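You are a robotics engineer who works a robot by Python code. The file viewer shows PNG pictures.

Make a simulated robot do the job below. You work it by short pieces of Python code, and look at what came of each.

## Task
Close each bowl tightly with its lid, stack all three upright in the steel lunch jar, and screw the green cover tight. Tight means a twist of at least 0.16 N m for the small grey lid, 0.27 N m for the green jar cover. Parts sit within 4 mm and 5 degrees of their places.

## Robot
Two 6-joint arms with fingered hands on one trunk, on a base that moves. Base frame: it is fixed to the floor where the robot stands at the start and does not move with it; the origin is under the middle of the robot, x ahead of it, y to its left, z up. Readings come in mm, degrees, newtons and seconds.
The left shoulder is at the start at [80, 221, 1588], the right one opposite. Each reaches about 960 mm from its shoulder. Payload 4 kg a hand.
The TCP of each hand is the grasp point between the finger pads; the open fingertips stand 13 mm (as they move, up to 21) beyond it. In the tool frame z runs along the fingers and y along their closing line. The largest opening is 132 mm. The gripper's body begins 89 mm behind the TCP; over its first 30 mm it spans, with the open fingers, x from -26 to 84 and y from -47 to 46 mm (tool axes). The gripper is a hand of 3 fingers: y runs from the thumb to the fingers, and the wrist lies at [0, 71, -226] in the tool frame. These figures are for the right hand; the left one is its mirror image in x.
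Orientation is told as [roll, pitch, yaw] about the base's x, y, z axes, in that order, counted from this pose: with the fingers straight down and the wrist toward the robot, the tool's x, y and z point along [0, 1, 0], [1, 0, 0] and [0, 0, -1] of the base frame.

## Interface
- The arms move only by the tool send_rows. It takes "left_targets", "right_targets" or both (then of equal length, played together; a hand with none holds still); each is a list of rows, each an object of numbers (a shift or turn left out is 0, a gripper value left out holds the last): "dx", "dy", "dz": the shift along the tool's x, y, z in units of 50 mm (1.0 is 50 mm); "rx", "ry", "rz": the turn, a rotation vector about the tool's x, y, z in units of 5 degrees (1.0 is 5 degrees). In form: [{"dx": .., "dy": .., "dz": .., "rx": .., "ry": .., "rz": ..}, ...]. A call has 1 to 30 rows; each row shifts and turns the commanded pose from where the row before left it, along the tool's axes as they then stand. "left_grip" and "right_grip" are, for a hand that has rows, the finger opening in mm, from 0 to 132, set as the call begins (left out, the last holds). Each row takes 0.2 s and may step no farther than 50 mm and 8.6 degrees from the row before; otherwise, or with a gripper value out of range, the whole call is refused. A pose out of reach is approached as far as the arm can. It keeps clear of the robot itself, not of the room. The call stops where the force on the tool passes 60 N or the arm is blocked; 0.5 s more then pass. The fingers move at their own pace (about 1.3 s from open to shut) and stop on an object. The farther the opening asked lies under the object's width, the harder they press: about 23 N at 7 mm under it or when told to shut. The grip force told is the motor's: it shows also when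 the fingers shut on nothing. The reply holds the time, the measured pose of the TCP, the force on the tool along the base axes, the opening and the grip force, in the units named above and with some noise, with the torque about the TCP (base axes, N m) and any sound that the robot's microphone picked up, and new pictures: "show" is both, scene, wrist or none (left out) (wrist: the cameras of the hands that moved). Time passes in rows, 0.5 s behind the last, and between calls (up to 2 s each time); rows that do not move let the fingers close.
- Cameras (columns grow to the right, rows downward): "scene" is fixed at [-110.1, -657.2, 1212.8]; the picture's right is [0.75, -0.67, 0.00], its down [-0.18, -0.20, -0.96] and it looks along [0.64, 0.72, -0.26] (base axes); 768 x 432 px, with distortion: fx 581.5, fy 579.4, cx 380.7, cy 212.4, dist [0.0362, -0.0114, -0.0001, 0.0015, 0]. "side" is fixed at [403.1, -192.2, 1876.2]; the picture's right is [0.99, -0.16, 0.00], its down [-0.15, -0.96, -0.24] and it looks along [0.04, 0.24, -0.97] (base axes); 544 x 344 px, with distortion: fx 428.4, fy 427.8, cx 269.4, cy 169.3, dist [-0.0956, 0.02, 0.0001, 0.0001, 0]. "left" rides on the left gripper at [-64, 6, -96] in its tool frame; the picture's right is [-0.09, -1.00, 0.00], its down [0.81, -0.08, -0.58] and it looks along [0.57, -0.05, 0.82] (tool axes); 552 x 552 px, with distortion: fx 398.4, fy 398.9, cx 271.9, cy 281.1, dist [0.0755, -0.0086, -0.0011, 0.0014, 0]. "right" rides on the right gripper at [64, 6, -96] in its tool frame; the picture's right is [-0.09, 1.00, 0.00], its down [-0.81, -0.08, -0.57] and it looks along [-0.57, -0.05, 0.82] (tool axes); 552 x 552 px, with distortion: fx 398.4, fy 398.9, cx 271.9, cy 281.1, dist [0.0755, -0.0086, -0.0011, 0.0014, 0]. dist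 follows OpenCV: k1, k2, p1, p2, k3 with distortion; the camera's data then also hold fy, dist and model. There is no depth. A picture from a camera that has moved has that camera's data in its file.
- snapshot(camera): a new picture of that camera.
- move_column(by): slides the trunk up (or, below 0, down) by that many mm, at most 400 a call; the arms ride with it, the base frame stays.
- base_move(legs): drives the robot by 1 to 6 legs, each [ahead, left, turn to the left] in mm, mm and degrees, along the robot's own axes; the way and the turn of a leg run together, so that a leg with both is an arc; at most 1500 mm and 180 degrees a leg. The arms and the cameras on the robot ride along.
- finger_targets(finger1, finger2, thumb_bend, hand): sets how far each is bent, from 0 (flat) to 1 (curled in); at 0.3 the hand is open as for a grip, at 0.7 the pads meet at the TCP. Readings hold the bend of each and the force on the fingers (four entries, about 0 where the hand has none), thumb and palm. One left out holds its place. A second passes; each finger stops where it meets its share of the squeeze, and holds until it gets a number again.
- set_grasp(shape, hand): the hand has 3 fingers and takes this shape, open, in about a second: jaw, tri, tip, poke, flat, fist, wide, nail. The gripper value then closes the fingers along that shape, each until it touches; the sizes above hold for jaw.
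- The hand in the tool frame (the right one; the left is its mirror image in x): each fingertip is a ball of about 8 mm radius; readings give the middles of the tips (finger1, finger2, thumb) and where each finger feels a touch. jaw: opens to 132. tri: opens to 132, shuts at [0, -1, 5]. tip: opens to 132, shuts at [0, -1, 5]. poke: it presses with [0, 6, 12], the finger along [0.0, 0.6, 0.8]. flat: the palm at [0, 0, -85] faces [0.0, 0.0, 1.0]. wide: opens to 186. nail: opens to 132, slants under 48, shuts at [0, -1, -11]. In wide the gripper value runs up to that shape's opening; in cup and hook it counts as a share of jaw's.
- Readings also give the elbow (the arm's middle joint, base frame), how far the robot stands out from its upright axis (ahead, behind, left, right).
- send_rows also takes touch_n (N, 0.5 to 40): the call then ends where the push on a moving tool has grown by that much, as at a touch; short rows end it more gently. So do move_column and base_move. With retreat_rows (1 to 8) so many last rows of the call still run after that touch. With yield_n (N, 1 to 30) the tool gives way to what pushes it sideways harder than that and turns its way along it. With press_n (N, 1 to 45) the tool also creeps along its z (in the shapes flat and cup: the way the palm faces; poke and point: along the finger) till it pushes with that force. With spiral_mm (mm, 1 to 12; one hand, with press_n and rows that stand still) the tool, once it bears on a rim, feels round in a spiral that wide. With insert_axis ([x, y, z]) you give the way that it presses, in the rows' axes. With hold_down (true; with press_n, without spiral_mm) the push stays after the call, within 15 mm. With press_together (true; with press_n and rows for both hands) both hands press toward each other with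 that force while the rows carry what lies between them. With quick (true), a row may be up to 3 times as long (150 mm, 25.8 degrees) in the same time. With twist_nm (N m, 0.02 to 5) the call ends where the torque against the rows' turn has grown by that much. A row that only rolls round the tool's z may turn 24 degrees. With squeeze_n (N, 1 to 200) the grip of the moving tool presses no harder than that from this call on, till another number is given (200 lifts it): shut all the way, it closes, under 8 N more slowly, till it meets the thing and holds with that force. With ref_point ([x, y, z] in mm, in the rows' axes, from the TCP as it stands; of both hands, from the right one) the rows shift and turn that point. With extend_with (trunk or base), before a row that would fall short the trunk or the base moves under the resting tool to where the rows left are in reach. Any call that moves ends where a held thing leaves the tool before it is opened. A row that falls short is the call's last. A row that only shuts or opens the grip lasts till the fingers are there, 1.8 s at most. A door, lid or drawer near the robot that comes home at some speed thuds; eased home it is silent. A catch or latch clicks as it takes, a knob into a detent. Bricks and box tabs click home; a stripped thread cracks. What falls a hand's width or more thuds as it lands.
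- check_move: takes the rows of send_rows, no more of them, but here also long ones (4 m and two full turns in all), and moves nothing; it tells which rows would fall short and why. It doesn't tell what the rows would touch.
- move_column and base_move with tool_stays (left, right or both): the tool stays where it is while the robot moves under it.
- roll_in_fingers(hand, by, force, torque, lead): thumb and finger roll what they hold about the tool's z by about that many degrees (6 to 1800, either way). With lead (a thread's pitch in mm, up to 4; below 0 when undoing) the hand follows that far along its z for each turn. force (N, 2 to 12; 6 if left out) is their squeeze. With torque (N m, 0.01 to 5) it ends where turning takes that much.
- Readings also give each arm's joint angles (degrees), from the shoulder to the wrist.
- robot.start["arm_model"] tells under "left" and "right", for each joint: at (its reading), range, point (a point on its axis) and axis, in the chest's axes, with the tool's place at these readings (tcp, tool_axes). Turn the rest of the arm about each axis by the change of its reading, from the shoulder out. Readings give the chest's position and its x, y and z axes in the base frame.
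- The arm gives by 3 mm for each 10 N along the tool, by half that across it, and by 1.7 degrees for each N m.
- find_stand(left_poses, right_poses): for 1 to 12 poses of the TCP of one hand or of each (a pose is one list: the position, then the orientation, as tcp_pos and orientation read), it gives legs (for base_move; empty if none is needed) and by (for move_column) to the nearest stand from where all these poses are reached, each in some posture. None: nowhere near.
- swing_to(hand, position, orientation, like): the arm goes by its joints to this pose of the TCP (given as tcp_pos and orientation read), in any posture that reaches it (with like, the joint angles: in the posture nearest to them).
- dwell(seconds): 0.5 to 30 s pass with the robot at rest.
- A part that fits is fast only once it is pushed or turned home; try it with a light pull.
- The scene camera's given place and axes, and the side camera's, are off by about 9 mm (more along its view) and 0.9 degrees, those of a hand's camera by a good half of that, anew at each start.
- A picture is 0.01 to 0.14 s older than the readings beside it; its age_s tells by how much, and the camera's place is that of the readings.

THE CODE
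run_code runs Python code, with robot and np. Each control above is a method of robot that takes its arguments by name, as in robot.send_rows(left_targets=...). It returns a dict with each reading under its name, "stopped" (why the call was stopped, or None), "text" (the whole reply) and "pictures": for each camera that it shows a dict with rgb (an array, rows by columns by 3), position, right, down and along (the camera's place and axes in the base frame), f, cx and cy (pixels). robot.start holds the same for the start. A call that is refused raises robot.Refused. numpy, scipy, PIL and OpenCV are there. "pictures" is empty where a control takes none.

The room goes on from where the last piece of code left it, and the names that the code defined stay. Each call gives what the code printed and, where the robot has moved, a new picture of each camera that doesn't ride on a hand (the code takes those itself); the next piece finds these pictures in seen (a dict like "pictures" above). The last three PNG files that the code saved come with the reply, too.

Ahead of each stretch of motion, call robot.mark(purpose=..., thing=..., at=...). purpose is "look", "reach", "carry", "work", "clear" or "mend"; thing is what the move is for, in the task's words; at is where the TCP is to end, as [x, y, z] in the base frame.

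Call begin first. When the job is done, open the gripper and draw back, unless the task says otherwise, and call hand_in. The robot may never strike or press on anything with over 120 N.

Request:
begin()

```text
The code runs in /workdir/runs/start0.
time_s: 0.0
left_tcp_pos: [604.9, 220.3, 986.9]
left_orientation: [0.0, -28.7, 0.0]
left_wrist_force: [0.4, 0.3, -0.4]
left_wrist_torque: [-0.04, 0.01, 0.0]
left_opening: 132.0
left_grasp_force: 0.0
left_shape: jaw
left_bend: [0.3, 0.3, 0.3]
left_finger forces: [0.0, 0.1, 0.0, 0.0, 0.0, 0.1]
left_fingertips: [[-12.5, 74.5, 5.7], [11.3, 74.6, 4.7], [0.0, -75.1, 3.9]]
left_joint angles: [0.0, 14.8, 0.0, 79.3, 0.0, -105.3, 0.0]
left_elbow: [212.8, 222.8, 1232.7]
right_tcp_pos: [604.8, -315.3, 985.3]
right_orientation: [0.0, 0.1, 0.0]
right_wrist_force: [0.0, 0.5, -0.2]
right_wrist_torque: [-0.01, 0.02, 0.01]
right_opening: 131.8
right_grasp_force: 0.0
right_shape: jaw
right_bend: [0.3, 0.3, 0.3]
right_finger forces: [0.0, 0.1, 0.0, 0.1, 0.0, 0.1]
right_fingertips: [[11.6, 74.0, 4.9], [-12.0, 73.7, 5.1], [0.1, -74.6, 3.9]]
right_joint angles: [9.0, 41.2, 0.0, 35.2, -6.4, -115.8, -9.8]
right_elbow: [354.1, -261.9, 1327.0]
trunk travel left (down, up): [-840.0, 0.0]
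robot x, y, heading: [-0.6, 0.4, 0.0]
stands out: [735.0, 290.0, 292.0, 360.0]
chest position: [5.0, -0.3, 1587.3]
chest axes: [[1.0, 0.0, -0.0031], [0.0, 1.0, 0.0003], [0.0031, -0.0003, 1.0]]
at 0 s; pictures: scene, side
```

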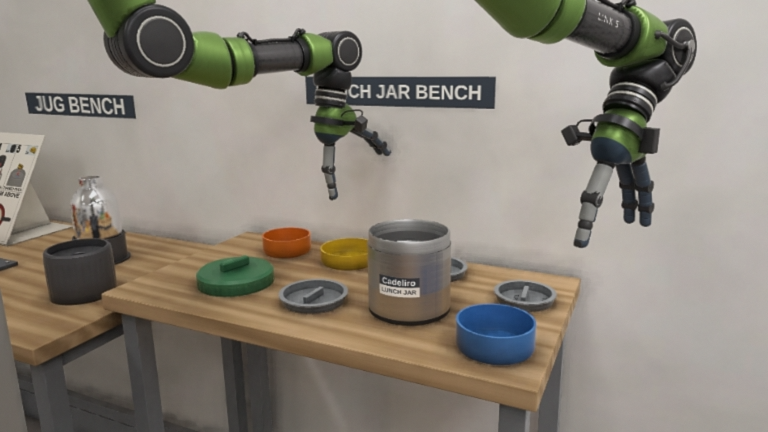

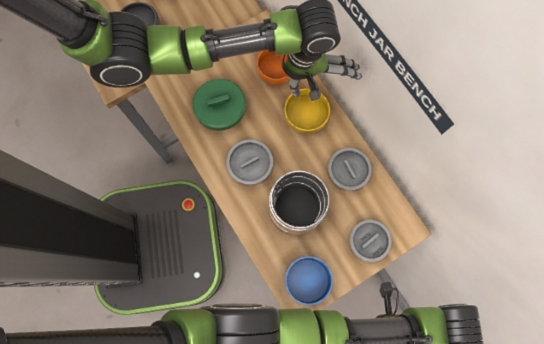

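```python
import numpy as np, cv2, json
from PIL import Image
print(robot.start.keys())
print({k:v for k,v in robot.start.items() if k not in('pictures','text')})
P={}
for c in ['scene','side','left','right']:
    r=robot.snapshot(camera=c)
    P[c]=r['pictures'][c]
    print(c,{k:v for k,v in P[c].items() if k!='rgb'})
def save(name,rgb,box=None,s=1):
    im=Image.fromarray(np.asarray(rgb).astype(np.uint8))
    if box: im=im.crop(box)
    if s!=1: im=im.resize((int(im.width*s),int(im.height*s)),Image.BICUBIC)
    im.save(name)
save('a_left.png',P['left']['rgb'],s=1.6)
save('a_right.png',P['right']['rgb'],s=1.6)
save('a_scene.png',P['scene']['rgb'],box=(170,190,600,400),s=3)
```

```text
dict_keys(['stopped', 'text', 'time_s', 'left_tcp_pos', 'left_orientation', 'left_wrist_force', 'left_wrist_torque', 'left_opening', 'left_grasp_force', 'left_shape', 'left_bend', 'left_finger forces', 'left_fingertips', 'left_joint angles', 'left_elbow', 'right_tcp_pos', 'right_orientation', 'right_wrist_force', 'right_wrist_torque', 'right_opening', 'right_grasp_force', 'right_shape', 'right_bend', 'right_finger forces', 'right_fingertips', 'right_joint angles', 'right_elbow', 'trunk travel left (down, up)', 'robot x, y, heading', 'stands out', 'chest position', 'chest axes', 'pictures', 'arm_model'])
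{'stopped': None, 'time_s': 0.0, 'left_tcp_pos': [604.9, 220.3, 986.9], 'left_orientation': [0.0, -28.7, 0.0], 'left_wrist_force': [0.4, 0.3, -0.4], 'left_wrist_torque': [-0.04, 0.01, 0.0], 'left_opening': 132.0, 'left_grasp_force': 0.0, 'left_shape': 'jaw', 'left_bend': [0.3, 0.3, 0.3], 'left_finger forces': [0.0, 0.1, 0.0, 0.0, 0.0, 0.1], 'left_fingertips': [[-12.5, 74.5, 5.7], [11.3, 74.6, 4.7], [0.0, -75.1, 3.9]], 'left_joint angles': [0.0, 14.8, 0.0, 79.3, 0.0, -105.3, 0.0], 'left_elbow': [212.8, 222.8, 1232.7], 'right_tcp_pos': [604.8, -315.3, 985.3], 'right_orientation': [0.0, 0.1, 0.0], 'right_wrist_force': [0.0, 0.5, -0.2], 'right_wrist_torque': [-0.01, 0.02, 0.01], 'right_opening': 131.8, 'right_grasp_force': 0.0, 'right_shape': 'jaw', 'right_bend': [0.3, 0.3, 0.3], 'right_finger forces': [0.0, 0.1, 0.0, 0.1, 0.0, 0.1], 'right_fingertips': [[11.6, 74.0, 4.9], [-12.0, 73.7, 5.1], [0.1, -74.6, 3.9]], 'right_joint angles': [9.0, 41.2, 0.0, 35.2, -6.4, -115.8, -9.8], 'right_elbow': [354.1, -261.9, 1327.0], 'trunk travel left (down, up)': [-840.0, 0.0], 'robot x, y, heading': [-0.6, 0.4, 0.0], 'stands out': [735.0, 290.0, 292.0, 360.0], 'chest position': [5.0, -0.3, 1587.3], 'chest axes': [[1.0, 0.0, -0.0031], [0.0, 1.0, 0.0003], [0.0031, -0.0003, 1.0]], 'arm_model': {'left': {'at': [0.0, 14.78, 0.0, 79.32, 0.0, -105.32, 0.0], 'range': [[-107.0, 107.0], [-66.0, 124.0], [0.0, 0.0], [2.0, 147.0], [-164.0, 164.0], [-115.0, 115.0], [-172.0, 172.0]], 'point': [[74.7, 221.3, 103.9], [75.0, 221.2, 0.3], [104.1, 221.2, -108.4], [208.5, 221.1, -352.2], [320.4, 221.1, -381.9], [552.4, 221.1, -364.5], [538.9, 221.1, -433.2]], 'axis': [[-0.0031, 0.0003, 1.0], [0.0, -1.0, 0.0003], [0.0, 0.0, 0.0], [0.0, -1.0, 0.0003], [-0.9972, 0.0, -0.0745], [0.0, -1.0, 0.0002], [0.1917, 0.0002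, 0.9815]], 'slides': [False, False, False, False, False, False, False], 'tcp': [599.7, 221.1, -596.2], 'tool_axes': [[0.0, 1.0, -0.0002], [0.875, 0.0001, 0.484], [0.484, -0.0002, -0.875]]}, 'right': {'at': [9.04, 41.2, 0.0, 35.18, -6.42, -115.83, -9.78], 'range': [[-107.0, 107.0], [-66.0, 124.0], [0.0, 0.0], [2.0, 147.0], [-164.0, 164.0], [-115.0, 115.0], [-172.0, 172.0]], 'point': [[74.7, -220.4, 104.0], [75.0, -220.4, 0.4], [148.5, -232.1, -84.0], [348.0, -263.8, -255.8], [444.4, -279.1, -318.2], [667.8, -314.7, -372.2], [623.0, -314.7, -426.0]], 'axis': [[0.0031, -0.0003, -1.0], [-0.1572, -0.9876, -0.0002], [0.0, 0.0, 0.0], [-0.1572, -0.9876, -0.0002], [0.9606, -0.1528, -0.2323], [-0.1305, -0.9855, 0.1086], [-0.6396, 0.0, -0.7687]], 'slides': [False, False, False, False, False, False, False], 'tcp': [598.0, -314.7, -598.1], 'tool_axes': [[0.0, 1.0, 0.0], [1.0, 0.0, 0.0042], [0.0042, 0.0, -1.0]]}}}
scene {'position': array([-110.1, -657.2, 1212.8]), 'right': array([ 0.7454, -0.6666,  0.    ]), 'down': array([-0.1758, -0.1966, -0.9646]), 'along': array([ 0.643 ,  0.7191, -0.2637]), 'f': 581.5, 'cx': 380.7, 'cy': 212.4, 'fy': 579.4, 'dist': array([ 0.0362, -0.0114, -0.0001,  0.0015,  0.    ]), 'model': 'radial', 'age_s': 0.029}
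side {'position': array([ 403.1, -192.2, 1876.2]), 'right': array([ 0.9872, -0.1596,  0.    ]), 'down': array([-0.1548, -0.9579, -0.2418]), 'along': array([ 0.0386,  0.2387, -0.9703]), 'f': 428.4, 'cx': 269.4, 'cy': 169.3, 'fy': 427.8, 'dist': array([-0.0956,  0.02  ,  0.0001,  0.0001,  0.    ]), 'model': 'radial', 'age_s': 0.05}
left {'position': array([ 566.6,  155.6, 1074.5]), 'right': array([-0.8734, -0.0922, -0.4783]), 'down': array([-0.3423,  0.8147,  0.4679]), 'along': array([ 0.3466,  0.5725, -0.7432]), 'f': 398.4, 'cx': 271.9, 'cy': 281.1, 'fy': 398.9, 'dist': array([ 0.0755, -0.0086, -0.0011,  0.0014,  0.    ]), 'model': 'radial', 'age_s': 0.026}
right {'position': array([ 608.5, -251.4, 1081.2]), 'right': array([ 0.9958, -0.0921, -0.0027]), 'down': array([-0.0737, -0.814 ,  0.5763]), 'along': array([-0.0553, -0.5736, -0.8173]), 'f': 398.4, 'cx': 271.9, 'cy': 281.1, 'fy': 398.9, 'dist': array([ 0.0755, -0.0086, -0.0011,  0.0014,  0.    ]), 'model': 'radial', 'age_s': 0.033}
at 0 s; pictures: a_left.png, a_right.png, a_scene.png
```

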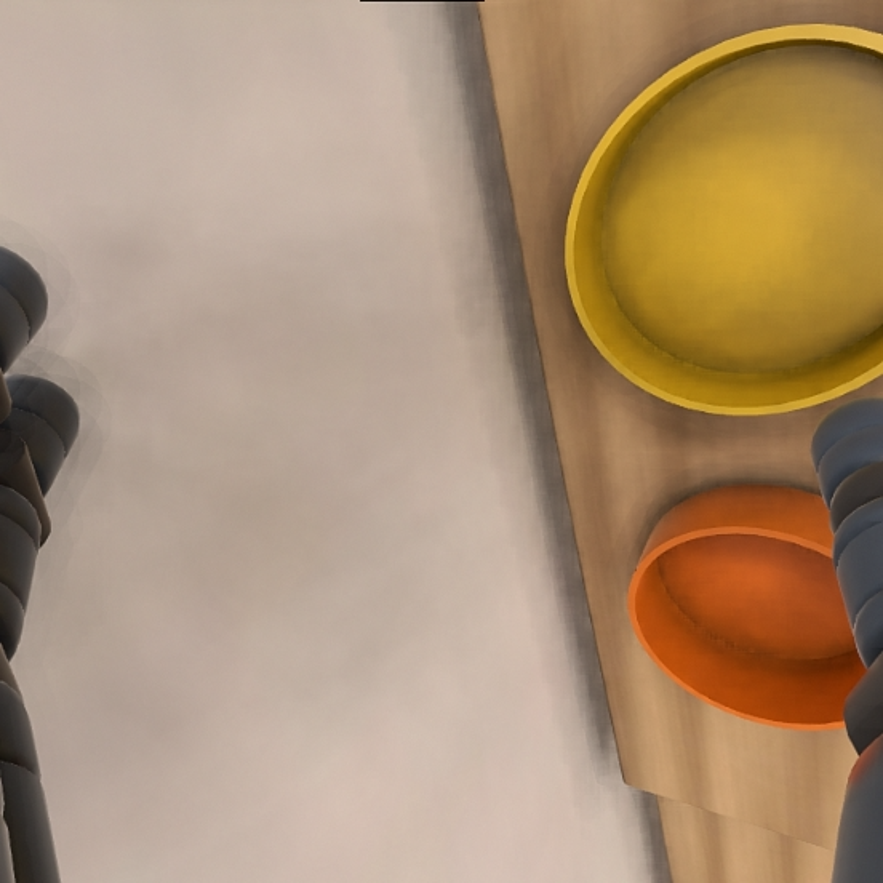

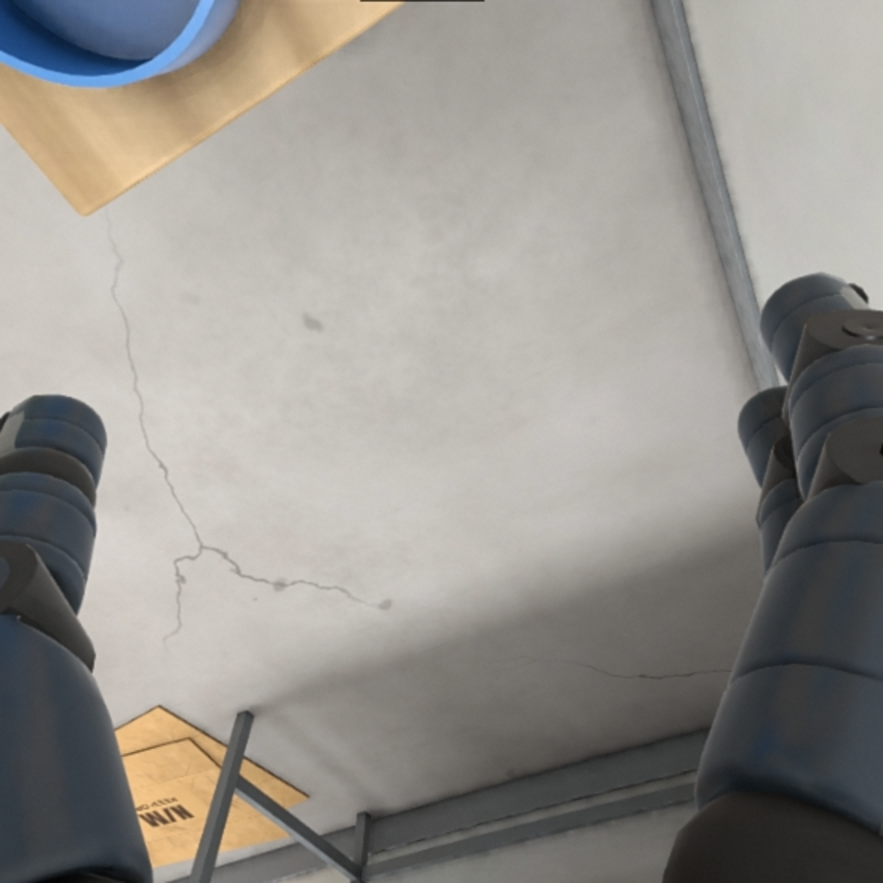

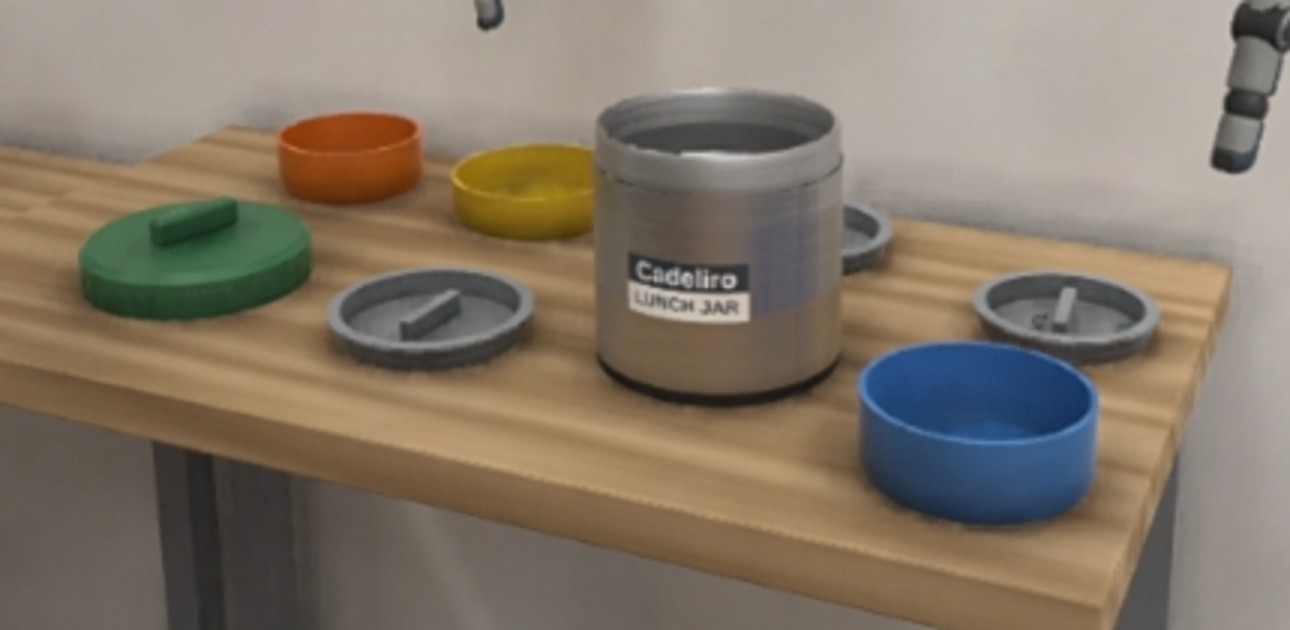

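```python
def avg(c,n=8):
    ims=[];p=None
    for i in range(n):
        p=robot.snapshot(camera=c)['pictures'][c]; ims.append(p['rgb'].astype(float))
    p=dict(p); p['rgb']=np.mean(ims,0); return p
S0=avg('scene');D0=avg('side');L0=avg('left',3);R0=avg('right',3)
save('a_side.png',D0['rgb'],box=(170,30,430,330),s=4)
save('a_side2.png',D0['rgb'],box=(250,130,410,320),s=6)
save('a_scene.png',S0['rgb'],box=(420,230,600,380),s=7)
```

```text
at 0 s; pictures: a_side.png, a_side2.png, a_scene.png
```

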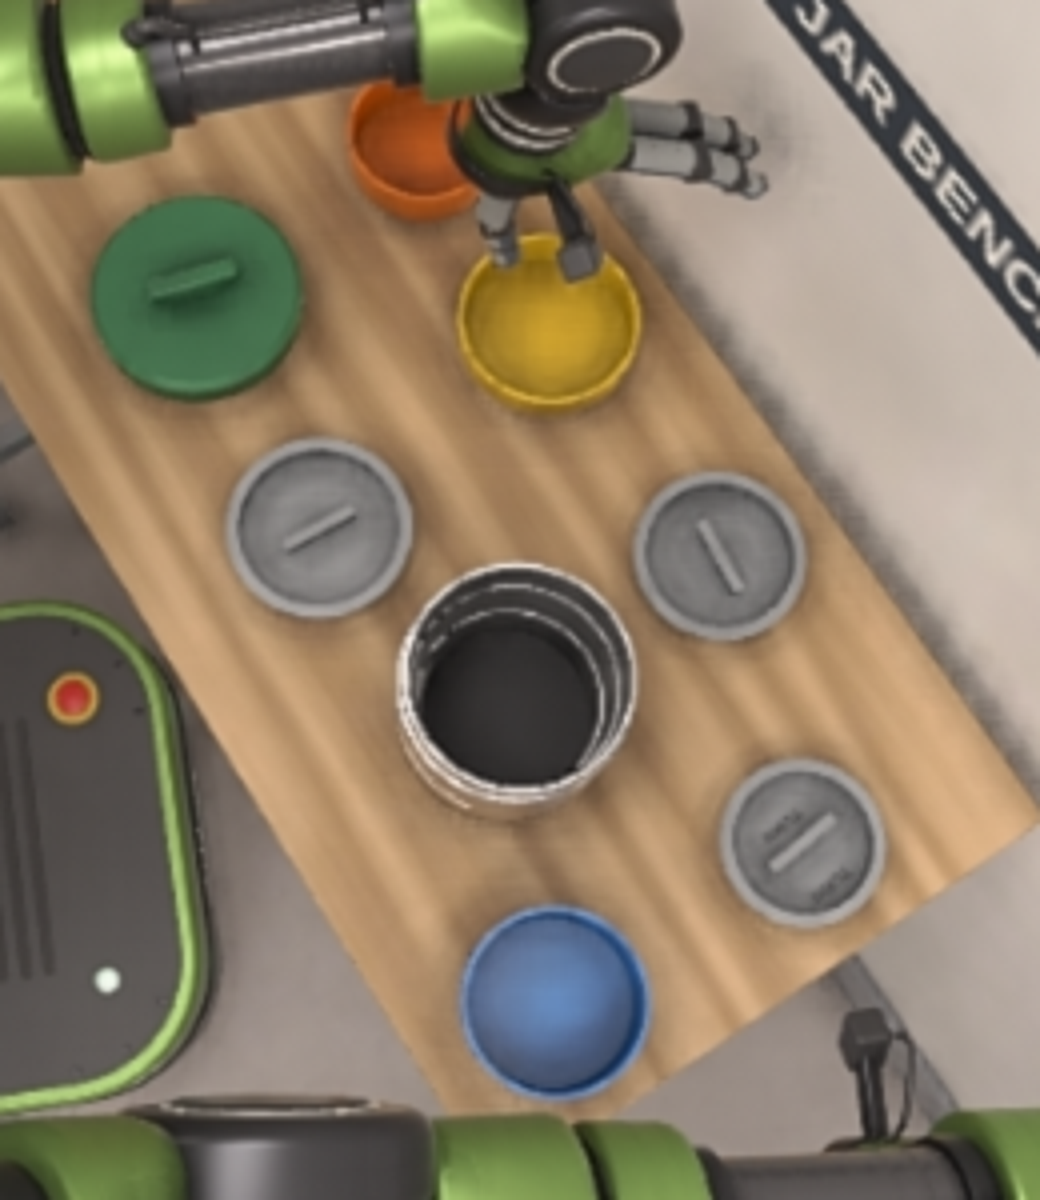

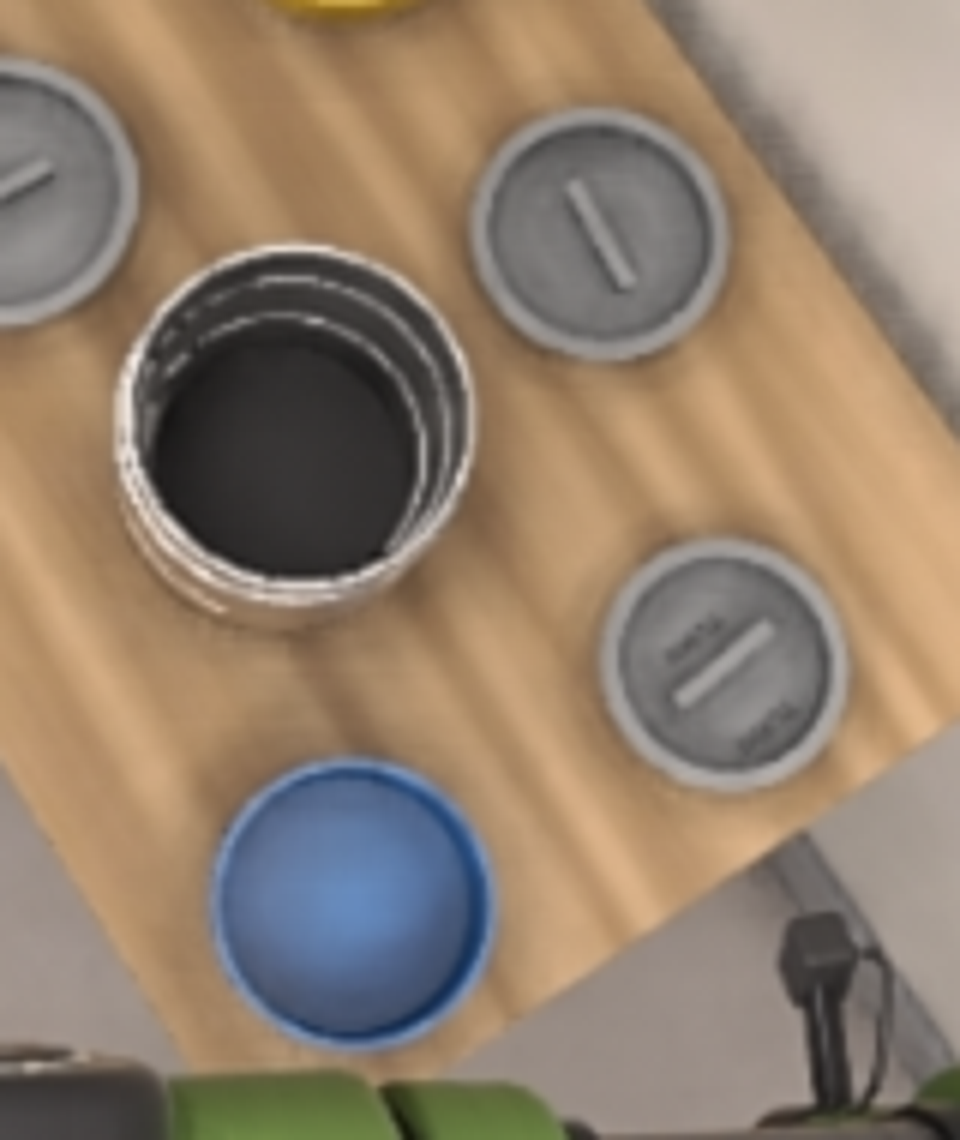

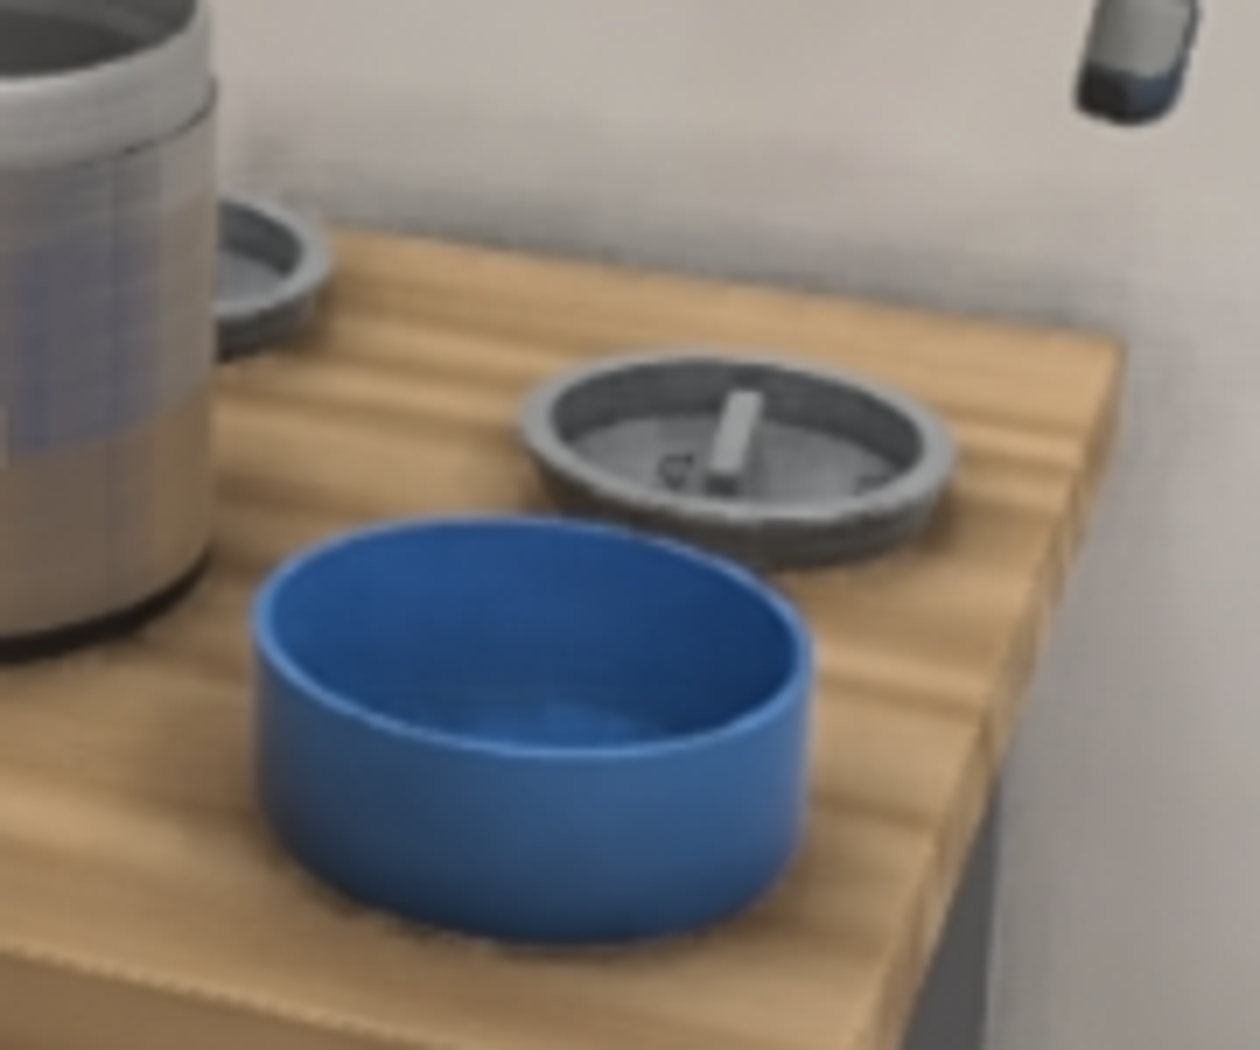

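```python
from scipy.spatial.transform import Rotation as Rot
from scipy.optimize import least_squares
from scipy.ndimage import map_coordinates, gaussian_filter
def camR(p):
    R=np.array([p['right'],p['down'],p['along']],float)
    u,s,vt=np.linalg.svd(R); return u@vt
def proj(p,X):
    X=np.atleast_2d(np.asarray(X,float)); Y=(X-p['position'])@camR(p).T
    x=Y[:,0]/Y[:,2];y=Y[:,1]/Y[:,2];k1,k2,p1,p2,k3=p['dist'];r2=x*x+y*y
    rad=1+k1*r2+k2*r2*r2+k3*r2**3
    xd=x*rad+2*p1*x*y+p2*(r2+2*x*x); yd=y*rad+p1*(r2+2*y*y)+2*p2*x*y
    return np.c_[p['f']*xd+p['cx'],p['fy']*yd+p['cy']]
def ray(p,uv):
    uv=np.atleast_2d(np.asarray(uv,float))
    K=np.array([[p['f'],0,p['cx']],[0,p['fy'],p['cy']],[0,0,1]])
    n=cv2.undistortPointsIter(uv.reshape(-1,1,2),K,np.array(p['dist'],float),None,None,(3,50,1e-9)).reshape(-1,2)
    d=np.c_[n,np.ones(len(n))]@camR(p); return d/np.linalg.norm(d,axis=1)[:,None]
def onz(p,uv,z):
    d=ray(p,uv); t=(z-p['position'][2])/d[:,2]; return p['position']+d*t[:,None]
def tri(*obs):
    A=np.zeros((3,3));b=np.zeros(3)
    for p,uv in obs:
        d=ray(p,uv)[0];M=np.eye(3)-np.outer(d,d);A+=M;b+=M@p['position']
    X=np.linalg.solve(A,b)
    return X.round(1),[ (proj(p,X)[0]-uv).round(1) for p,uv in obs]
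sd=lambda x,y:(170+(x+.5)/4-.5,30+(y+.5)/4-.5)
sc=lambda x,y:(170+(x+.5)/3-.5,190+(y+.5)/3-.5)
pts={'blue':(sd(556,1000),sc(978,392)),'jar':(sd(518,680),sc(718,121)),'lidT':(sd(803,842),sc(1066,305)),'lidA':(sd(320,527),sc(431,307)),
'yellow':(sd(550,318),sc(537,173)),'orange':(sd(427,130),sc(349,134)),'green':(sd(197,292),sc(196,245)),'corner':(sd(1045,820),sc(1231,266))}
for k,(a,b) in pts.items(): print(k,tri((D0,a),(S0,b)))
save('a_scene.png',S0['rgb'],box=(180,210,400,330),s=6)
save('a_scene2.png',S0['rgb'],box=(350,205,480,335),s=8)
save('a_scene3.png',S0['rgb'],box=(0,80,200,330),s=4)
```

```text
blue (array([ 491.8, -217.5,  860.3]), [array([0.4, 0.4]), array([-0.9, -0. ])])
jar (array([494.7, -43.7, 949.4]), [array([0.7, 0.5]), array([-1.2, -0.1])])
lidT (array([ 658.6, -150.9,  834.7]), [array([0.4, 0.3]), array([-0.7,  0. ])])
lidA (array([402.1,  90.6, 830. ]), [array([1.5, 0.9]), array([-2.7, -0.4])])
yellow (array([568.7, 202.5, 842.3]), [array([1.2, 0.8]), array([-1.8, -0.2])])
orange (array([512.9, 344.1, 848.4]), [array([1.6, 0.9]), array([-2.4, -0.4])])
green (array([347.7, 259.7, 832.9]), [array([2.1, 1.1]), array([-3.4, -0.7])])
corner (array([ 814.7, -161.8,  819.6]), [array([0., 0.]), array([-0.,  0.])])
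at 0 s; pictures: a_scene.png, a_scene2.png, a_scene3.png
```

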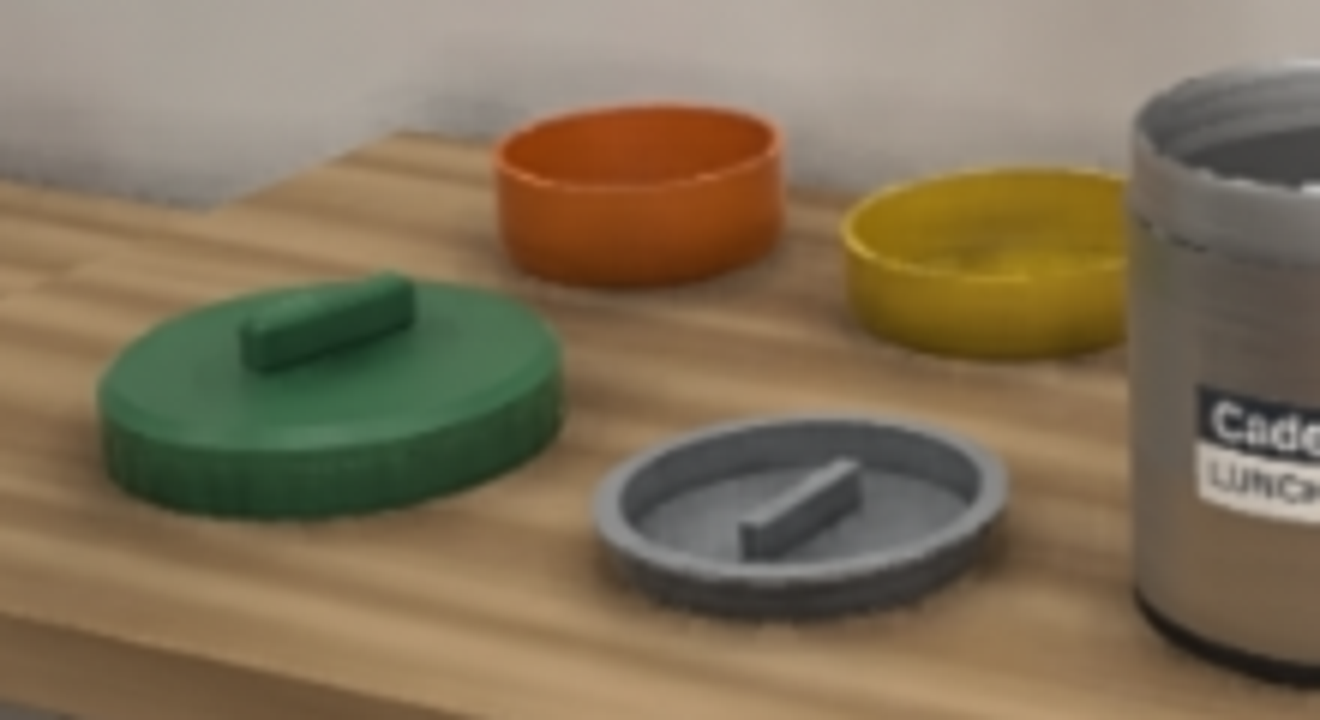

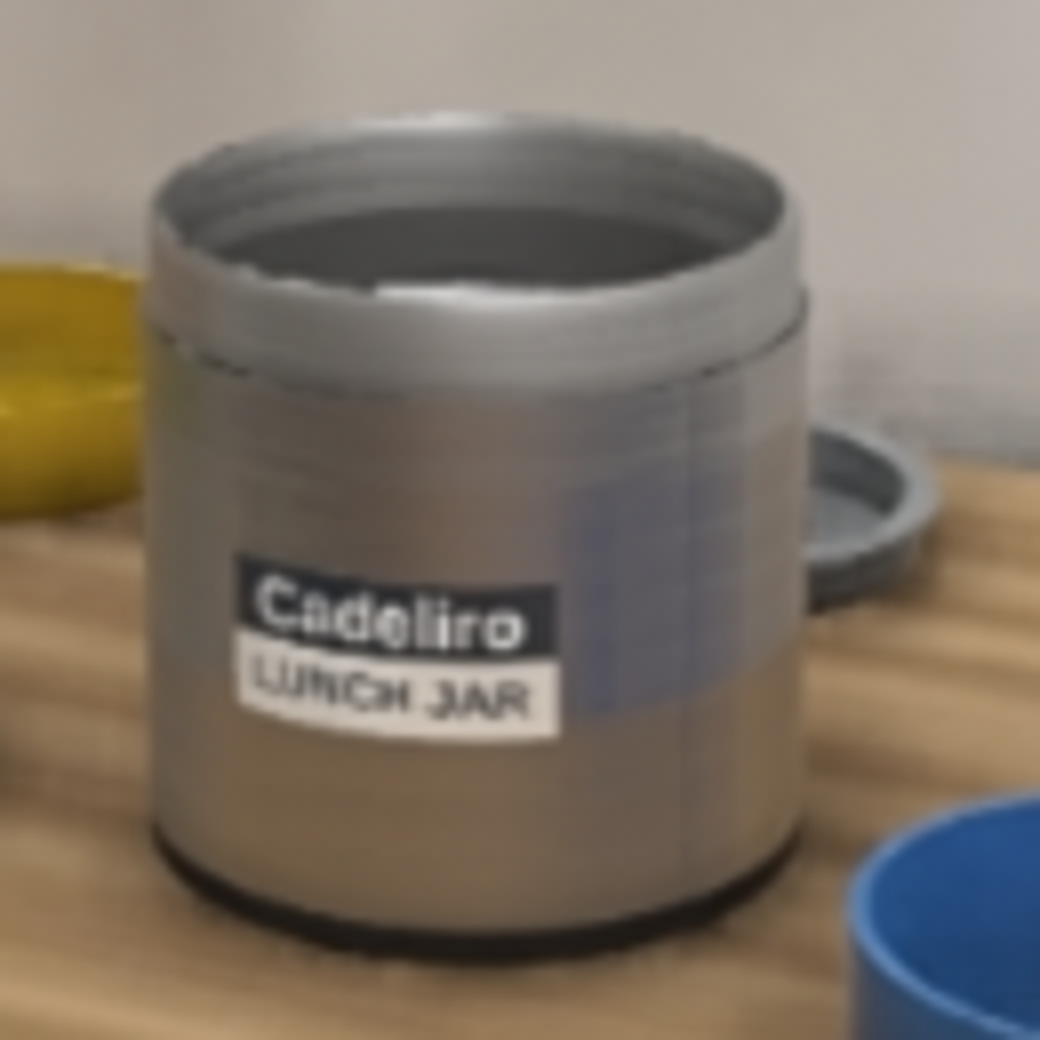

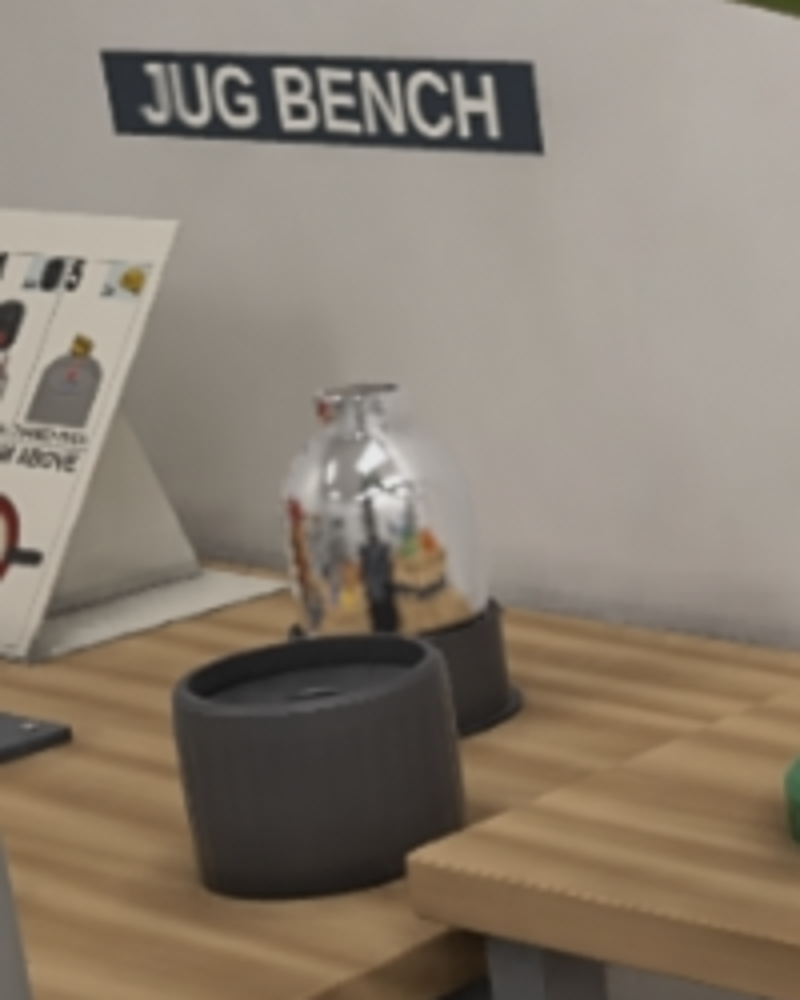

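```python
from PIL import ImageDraw
def circ(c,r,z,a=None,n=90):
    if a is None: a=np.linspace(0,2*np.pi,n,endpoint=False)
    return np.c_[c[0]+r*np.cos(a),c[1]+r*np.sin(a),np.full(len(a),z)]
def corr(p,e):
    q=dict(p);R=camR(p)
    q['position']=np.array(p['position'],float)+R.T@e[:3]
    R2=Rot.from_rotvec(np.radians(e[3:6])).as_matrix()@R
    q['right'],q['down'],q['along']=R2
    return q
def overlay(name,p,curves=(),pts=(),box=None,s=3,gain=1):
    im=Image.fromarray(np.clip(np.asarray(p['rgb'])*gain,0,255).astype(np.uint8))
    if box is None: box=(0,0,im.width,im.height)
    im=im.crop(box); im=im.resize((int(im.width*s),int(im.height*s)),Image.BICUBIC); d=ImageDraw.Draw(im)
    f=lambda uv:(np.asarray(uv)-box[:2]+.5)*s-.5
    for X in curves:
        for u in f(proj(p,X)): d.ellipse([u[0]-1,u[1]-1,u[0]+1,u[1]+1],fill=(255,0,0))
    for uv in pts:
        for u in f(uv): d.ellipse([u[0]-1,u[1]-1,u[0]+1,u[1]+1],fill=(0,255,255))
    im.save(name)
# manual points (zoomed-picture coordinates)
def Z(box,s,l): return (np.array(l,float)+.5)/s-.5+np.array(box[:2])
sdB=((170,30),4); sd2=((250,130),6); scA=((180,210),6); scJ=((350,205),8); scB=((420,230),7); lf=((0,0),1.6)
man=[
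('side','blue_t',Z(*sd2,[(212,903),(495,903),(353,757),(353,1052)])),
('side','lidT_t',Z(*sd2,[(600,665),(851,665),(724,536),(726,792)])),
('side','lidB_t',Z(*sd2,[(472,233),(730,235),(600,106),(602,362)])),
('side','jar_t',Z(*sd2,[(118,420),(476,415),(297,242),(297,602)])),
('side','lidA_t',Z(*sdB,[(226,527),(413,527),(320,438),(320,617)])),
('side','yellow_t',Z(*sdB,[(458,320),(641,320),(550,232),(550,405)])),
('side','orange_t',Z(*sdB,[(349,130),(372,86),(380,188),(425,207)])),
('side','green_t',Z(*sdB,[(92,292),(302,292),(198,195)])),
('side','green_b',Z(*sdB,[(198,399)])),
('scene','blue_t',Z(*scB,[(250,620),(815,660),(490,514),(570,759)])),
('scene','blue_b',Z(*scB,[(570,942),(350,885),(750,880)])),
('scene','lidT_t',Z(*scB,[(520,425),(955,455),(720,347),(770,520)])),
('scene','lidB_t',Z(*scB,[(330,262),(230,194),(230,318)])),
('scene','jar_t',Z(*scJ,[(152,210),(802,215),(470,115),(470,302)])),
('scene','jar_b',Z(*scJ,[(480,962),(250,915),(720,915)])),
('scene','lidA_t',Z(*scA,[(594,512),(1008,485),(830,412),(780,580)])),
('scene','yellow_t',Z(*scA,[(841,235),(1040,168),(990,281)])),
('scene','yellow_b',Z(*scA,[(1000,357),(900,338)])),
('scene','orange_t',Z(*scA,[(495,160),(785,138),(660,102),(610,193)])),
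('scene','orange_b',Z(*scA,[(615,287),(740,262)])),
('scene','green_b',Z(*scA,[(280,518),(130,478),(480,480)])),
('scene','green_t',Z(*scA,[(97,395),(563,365),(280,450)])),
('left','yellow_t',Z(*lf,[(565,255),(810,24),(748,415),(640,93),(620,372),(870,385)])),
('left','orange_t',Z(*lf,[(629,598),(735,526),(810,730),(690,694),(820,545)])),
('left','orange_b',Z(*lf,[(755,485),(700,492),(810,492)])),
('right','blue_t',Z(*lf,[(100,87),(0,62),(170,62),(215,0)])),
]
OBJ={'blue':[491.8,-217.5,55,42],'jar':[494.7,-43.7,64,130],'lidT':[658.6,-150.9,52,14],'lidA':[402,90.6,58,14],'lidB':[640,40,55,14],'yellow':[568.7,202.5,58,30],'orange':[513,344,55,36],'green':[347.7,259.7,68,20]}
names=list(OBJ); cams=['scene','side','left','right']; PIC={'scene':S0,'side':D0,'left':L0,'right':R0}
def cdist(p,c,r,z,uv):
    X=onz(p,uv,z); a=np.arctan2(X[:,1]-c[1],X[:,0]-c[0])
    for it in range(4):
        u0=proj(p,circ(c,r,z,a));t=(proj(p,circ(c,r,z,a+1e-4))-u0)/1e-4
        a=a+np.clip(((uv-u0)*t).sum(1)/(t*t).sum(1),-.2,.2)
    u0=proj(p,circ(c,r,z,a));t=(proj(p,circ(c,r,z,a+1e-4))-u0);t/=np.linalg.norm(t,axis=1)[:,None]
    return (uv-u0)[:,0]*t[:,1]-(uv-u0)[:,1]*t[:,0]
def unpack(x):
    return x[0],{n:x[1+4*i:5+4*i] for i,n in enumerate(names)},{c:x[33+6*i:39+6*i] for i,c in enumerate(cams)}
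def res(x):
    zt,O,E=unpack(x);out=[]
    for c,k,uv in man:
        n,w=k.split('_');o=O[n]
        out.append(cdist(corr(PIC[c],E[c]),o[:2],o[2],zt+(o[3] if w=='t' else 0),uv)/(0.4 if c in('scene','side') else .7))
    for c in cams:
        s=(6,.6) if c in('scene','side') else (3,.35)
        out+= [E[c][:3]/s[0],E[c][3:]/s[1]]
    out.append([(O['lidB'][3]-O['lidA'][3])/.5])
    return np.concatenate(out)
x0=np.r_[818,np.concatenate([OBJ[n] for n in names]),np.zeros(24)]
s=least_squares(res,x0,loss='soft_l1');zt,O,E=unpack(s.x)
print(zt,s.cost);[print(n,O[n].round(1)) for n in names];[print(c,E[c].round(2)) for c in cams]
cv=[circ(O[n],O[n][2],zt+h) for n in names for h in (0,O[n][3])]
overlay('a_side.png',corr(D0,E['side']),cv,box=(170,30,430,330),s=4)
overlay('a_scene.png',corr(S0,E['scene']),cv,box=(170,190,600,400),s=3.5)
overlay('a_left.png',corr(L0,E['left']),cv[10:14],s=1.8)
```

```text
811.1733251601139 44.19522575965013
blue [ 501.4 -210.2   55.5   38.3]
jar [502.8 -36.4  65.6 133.7]
lidT [ 671.3 -143.    51.7   11.1]
lidA [409.  103.4  59.1  10.8]
lidB [657.7  43.6  55.6  10.5]
yellow [577.3 213.1  59.2  25.9]
orange [519.8 355.2  51.1  33.4]
green [353.6 271.9  70.   18.6]
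scene [ -1.25  -2.07 -16.57   0.18   0.05  -0.85]
side [ 1.96  1.    4.34 -0.48 -0.39 -0.02]
left [-0.2  -1.88  0.82 -0.11  0.01  0.6 ]
right [-0.57 -0.57 -2.65 -0.07  0.12  0.03]
at 0 s; pictures: a_side.png, a_scene.png, a_left.png
```

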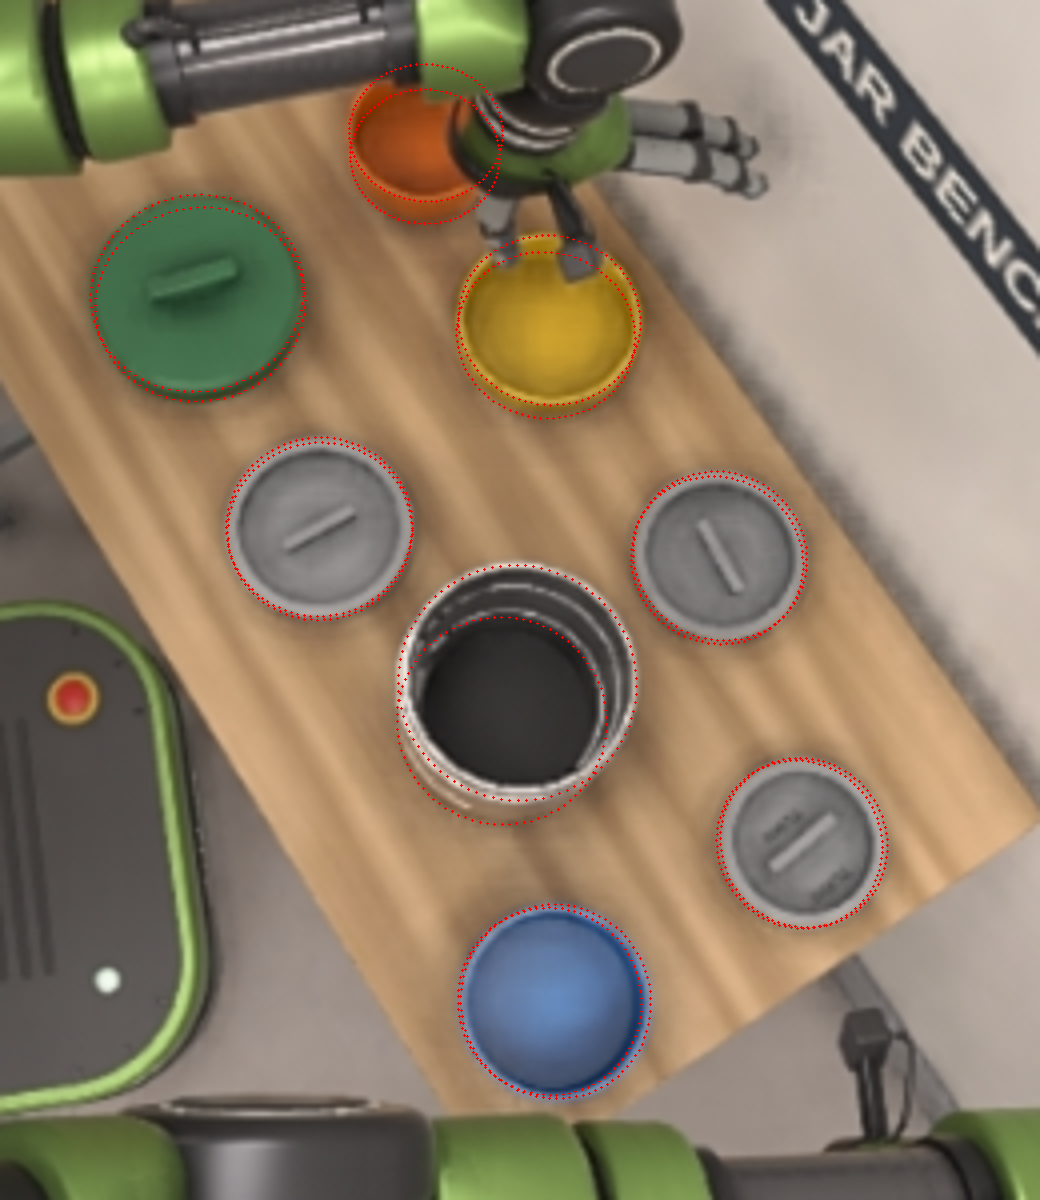

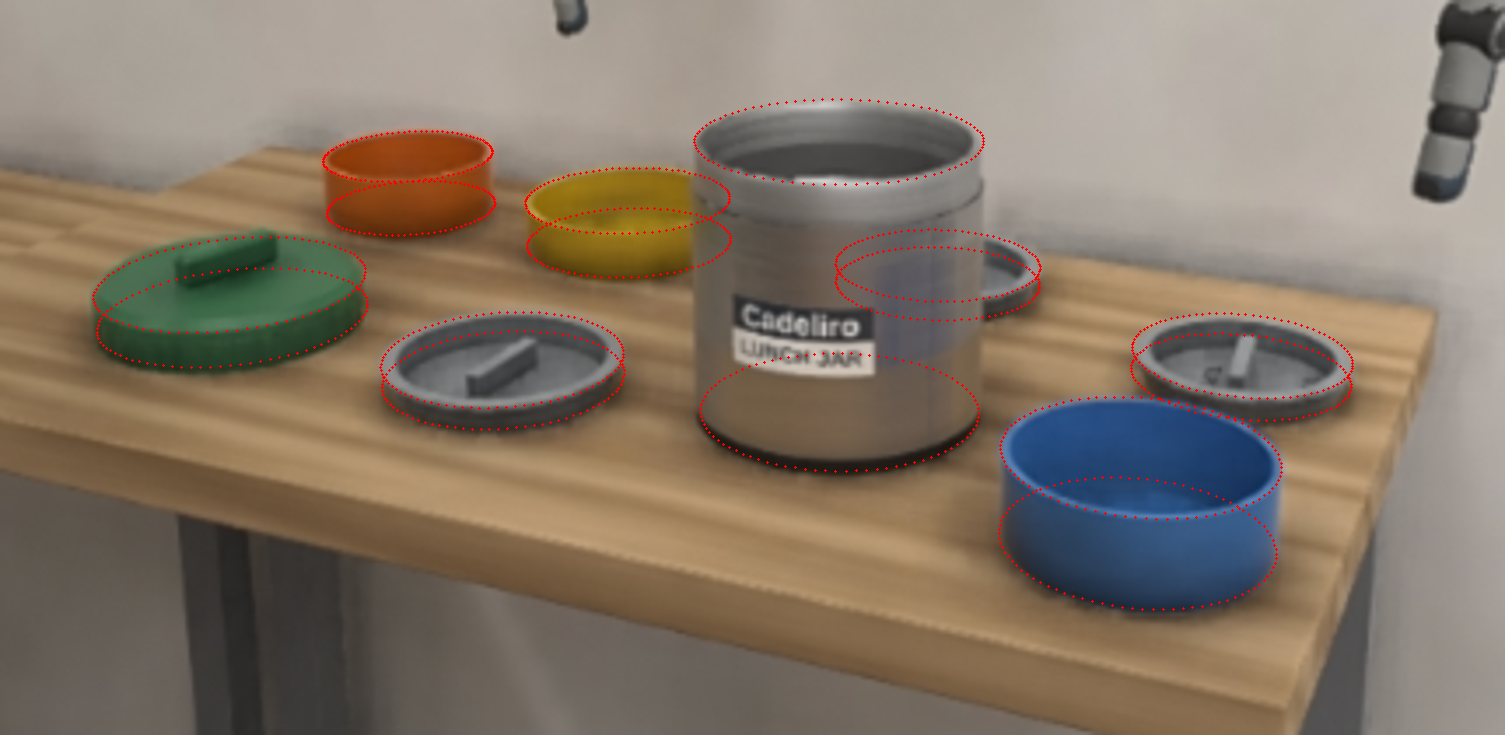

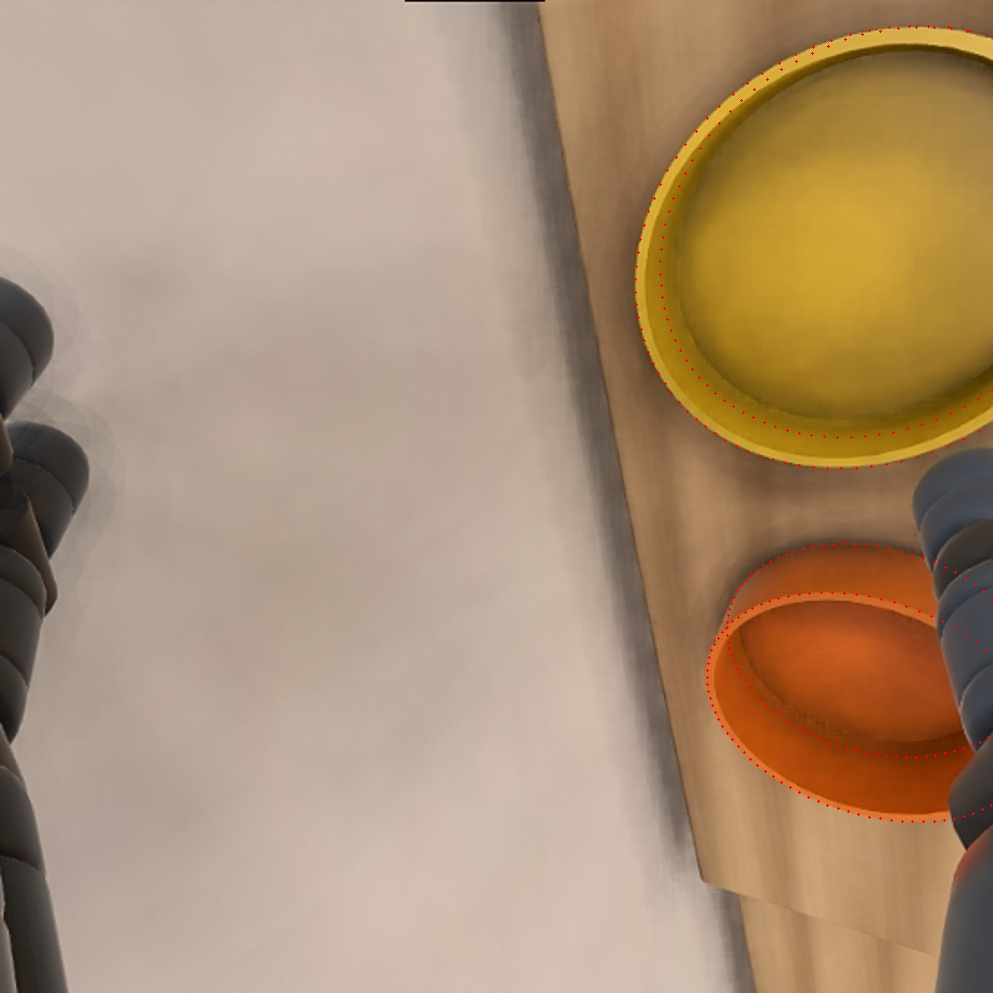

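```python
save('a_side.png',D0['rgb'],box=(330,0,480,260),s=4.5)
save('a_scene.png',S0['rgb'],box=(280,20,620,130),s=4)
Dc=corr(D0,E['side']);Sc=corr(S0,E['scene']);Lc=corr(L0,E['left']);Rc=corr(R0,E['right'])
for n,a,b,h in [('lidA',(287,548),(354,513),12),('lidB',(704,522),(739,591),12),('lidT',(772,866),(832,818),12),('green',(151,292),(236,268),34)]:
    A=onz(Dc,Z(*sdB,[a,b]),zt+h);d=A[1]-A[0];print(n,A.mean(0).round(1),np.linalg.norm(d).round(1),np.degrees(np.arctan2(d[1],d[0])).round(1))
print('back right corner',onz(Dc,Z(*sdB,[(1045,820)]),zt),onz(Sc,Z(*scB,[(1127,340)]),zt))
print('back left corner',onz(Lc,Z(*lf,[(624,782),(478,2)]),zt),onz(Sc,Z(*scA,[(400,130)]),zt))
print('front right',onz(Rc,Z(*lf,[(85,215)]),zt),'front left',onz(Sc,Z((0,80),4,[(407,853)]),zt))
print(tri((Sc,(496,77)),(Dc,(454,125))),tri((Sc,(495,109)),(Dc,(442,134))))
```

```text
lidA [409.3  99.8 823.2] 48.2 19.4
lidB [657.8  42.3 823.2] 49.6 -75.2
lidT [ 669.9 -142.7  823.2] 48.3 27.6
green [353.2 273.6 845.2] 57.2 7.8
back right corner [[ 827.81887519 -154.99615402  811.17332516]] [[ 816.47327449 -164.62378875  811.17332516]]
back left corner [[534.7424508  540.36041222 811.17332516]
 [695.19059103 157.4331344  811.17332516]] [[521.16650075 533.37663439 811.17332516]]
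front right [[ 458.10856393 -311.00039763  811.17332516]] front left [[149.67776822 384.00057106 811.17332516]]
(array([ 776. ,   13. , 1170.3]), [array([-0.3,  0. ]), array([0.2, 0.2])]) (array([ 779.1,   15.5, 1111.4]), [array([-0.7,  0.1]), array([0.5, 0.4])])
at 0 s; pictures: a_side.png, a_scene.png
```

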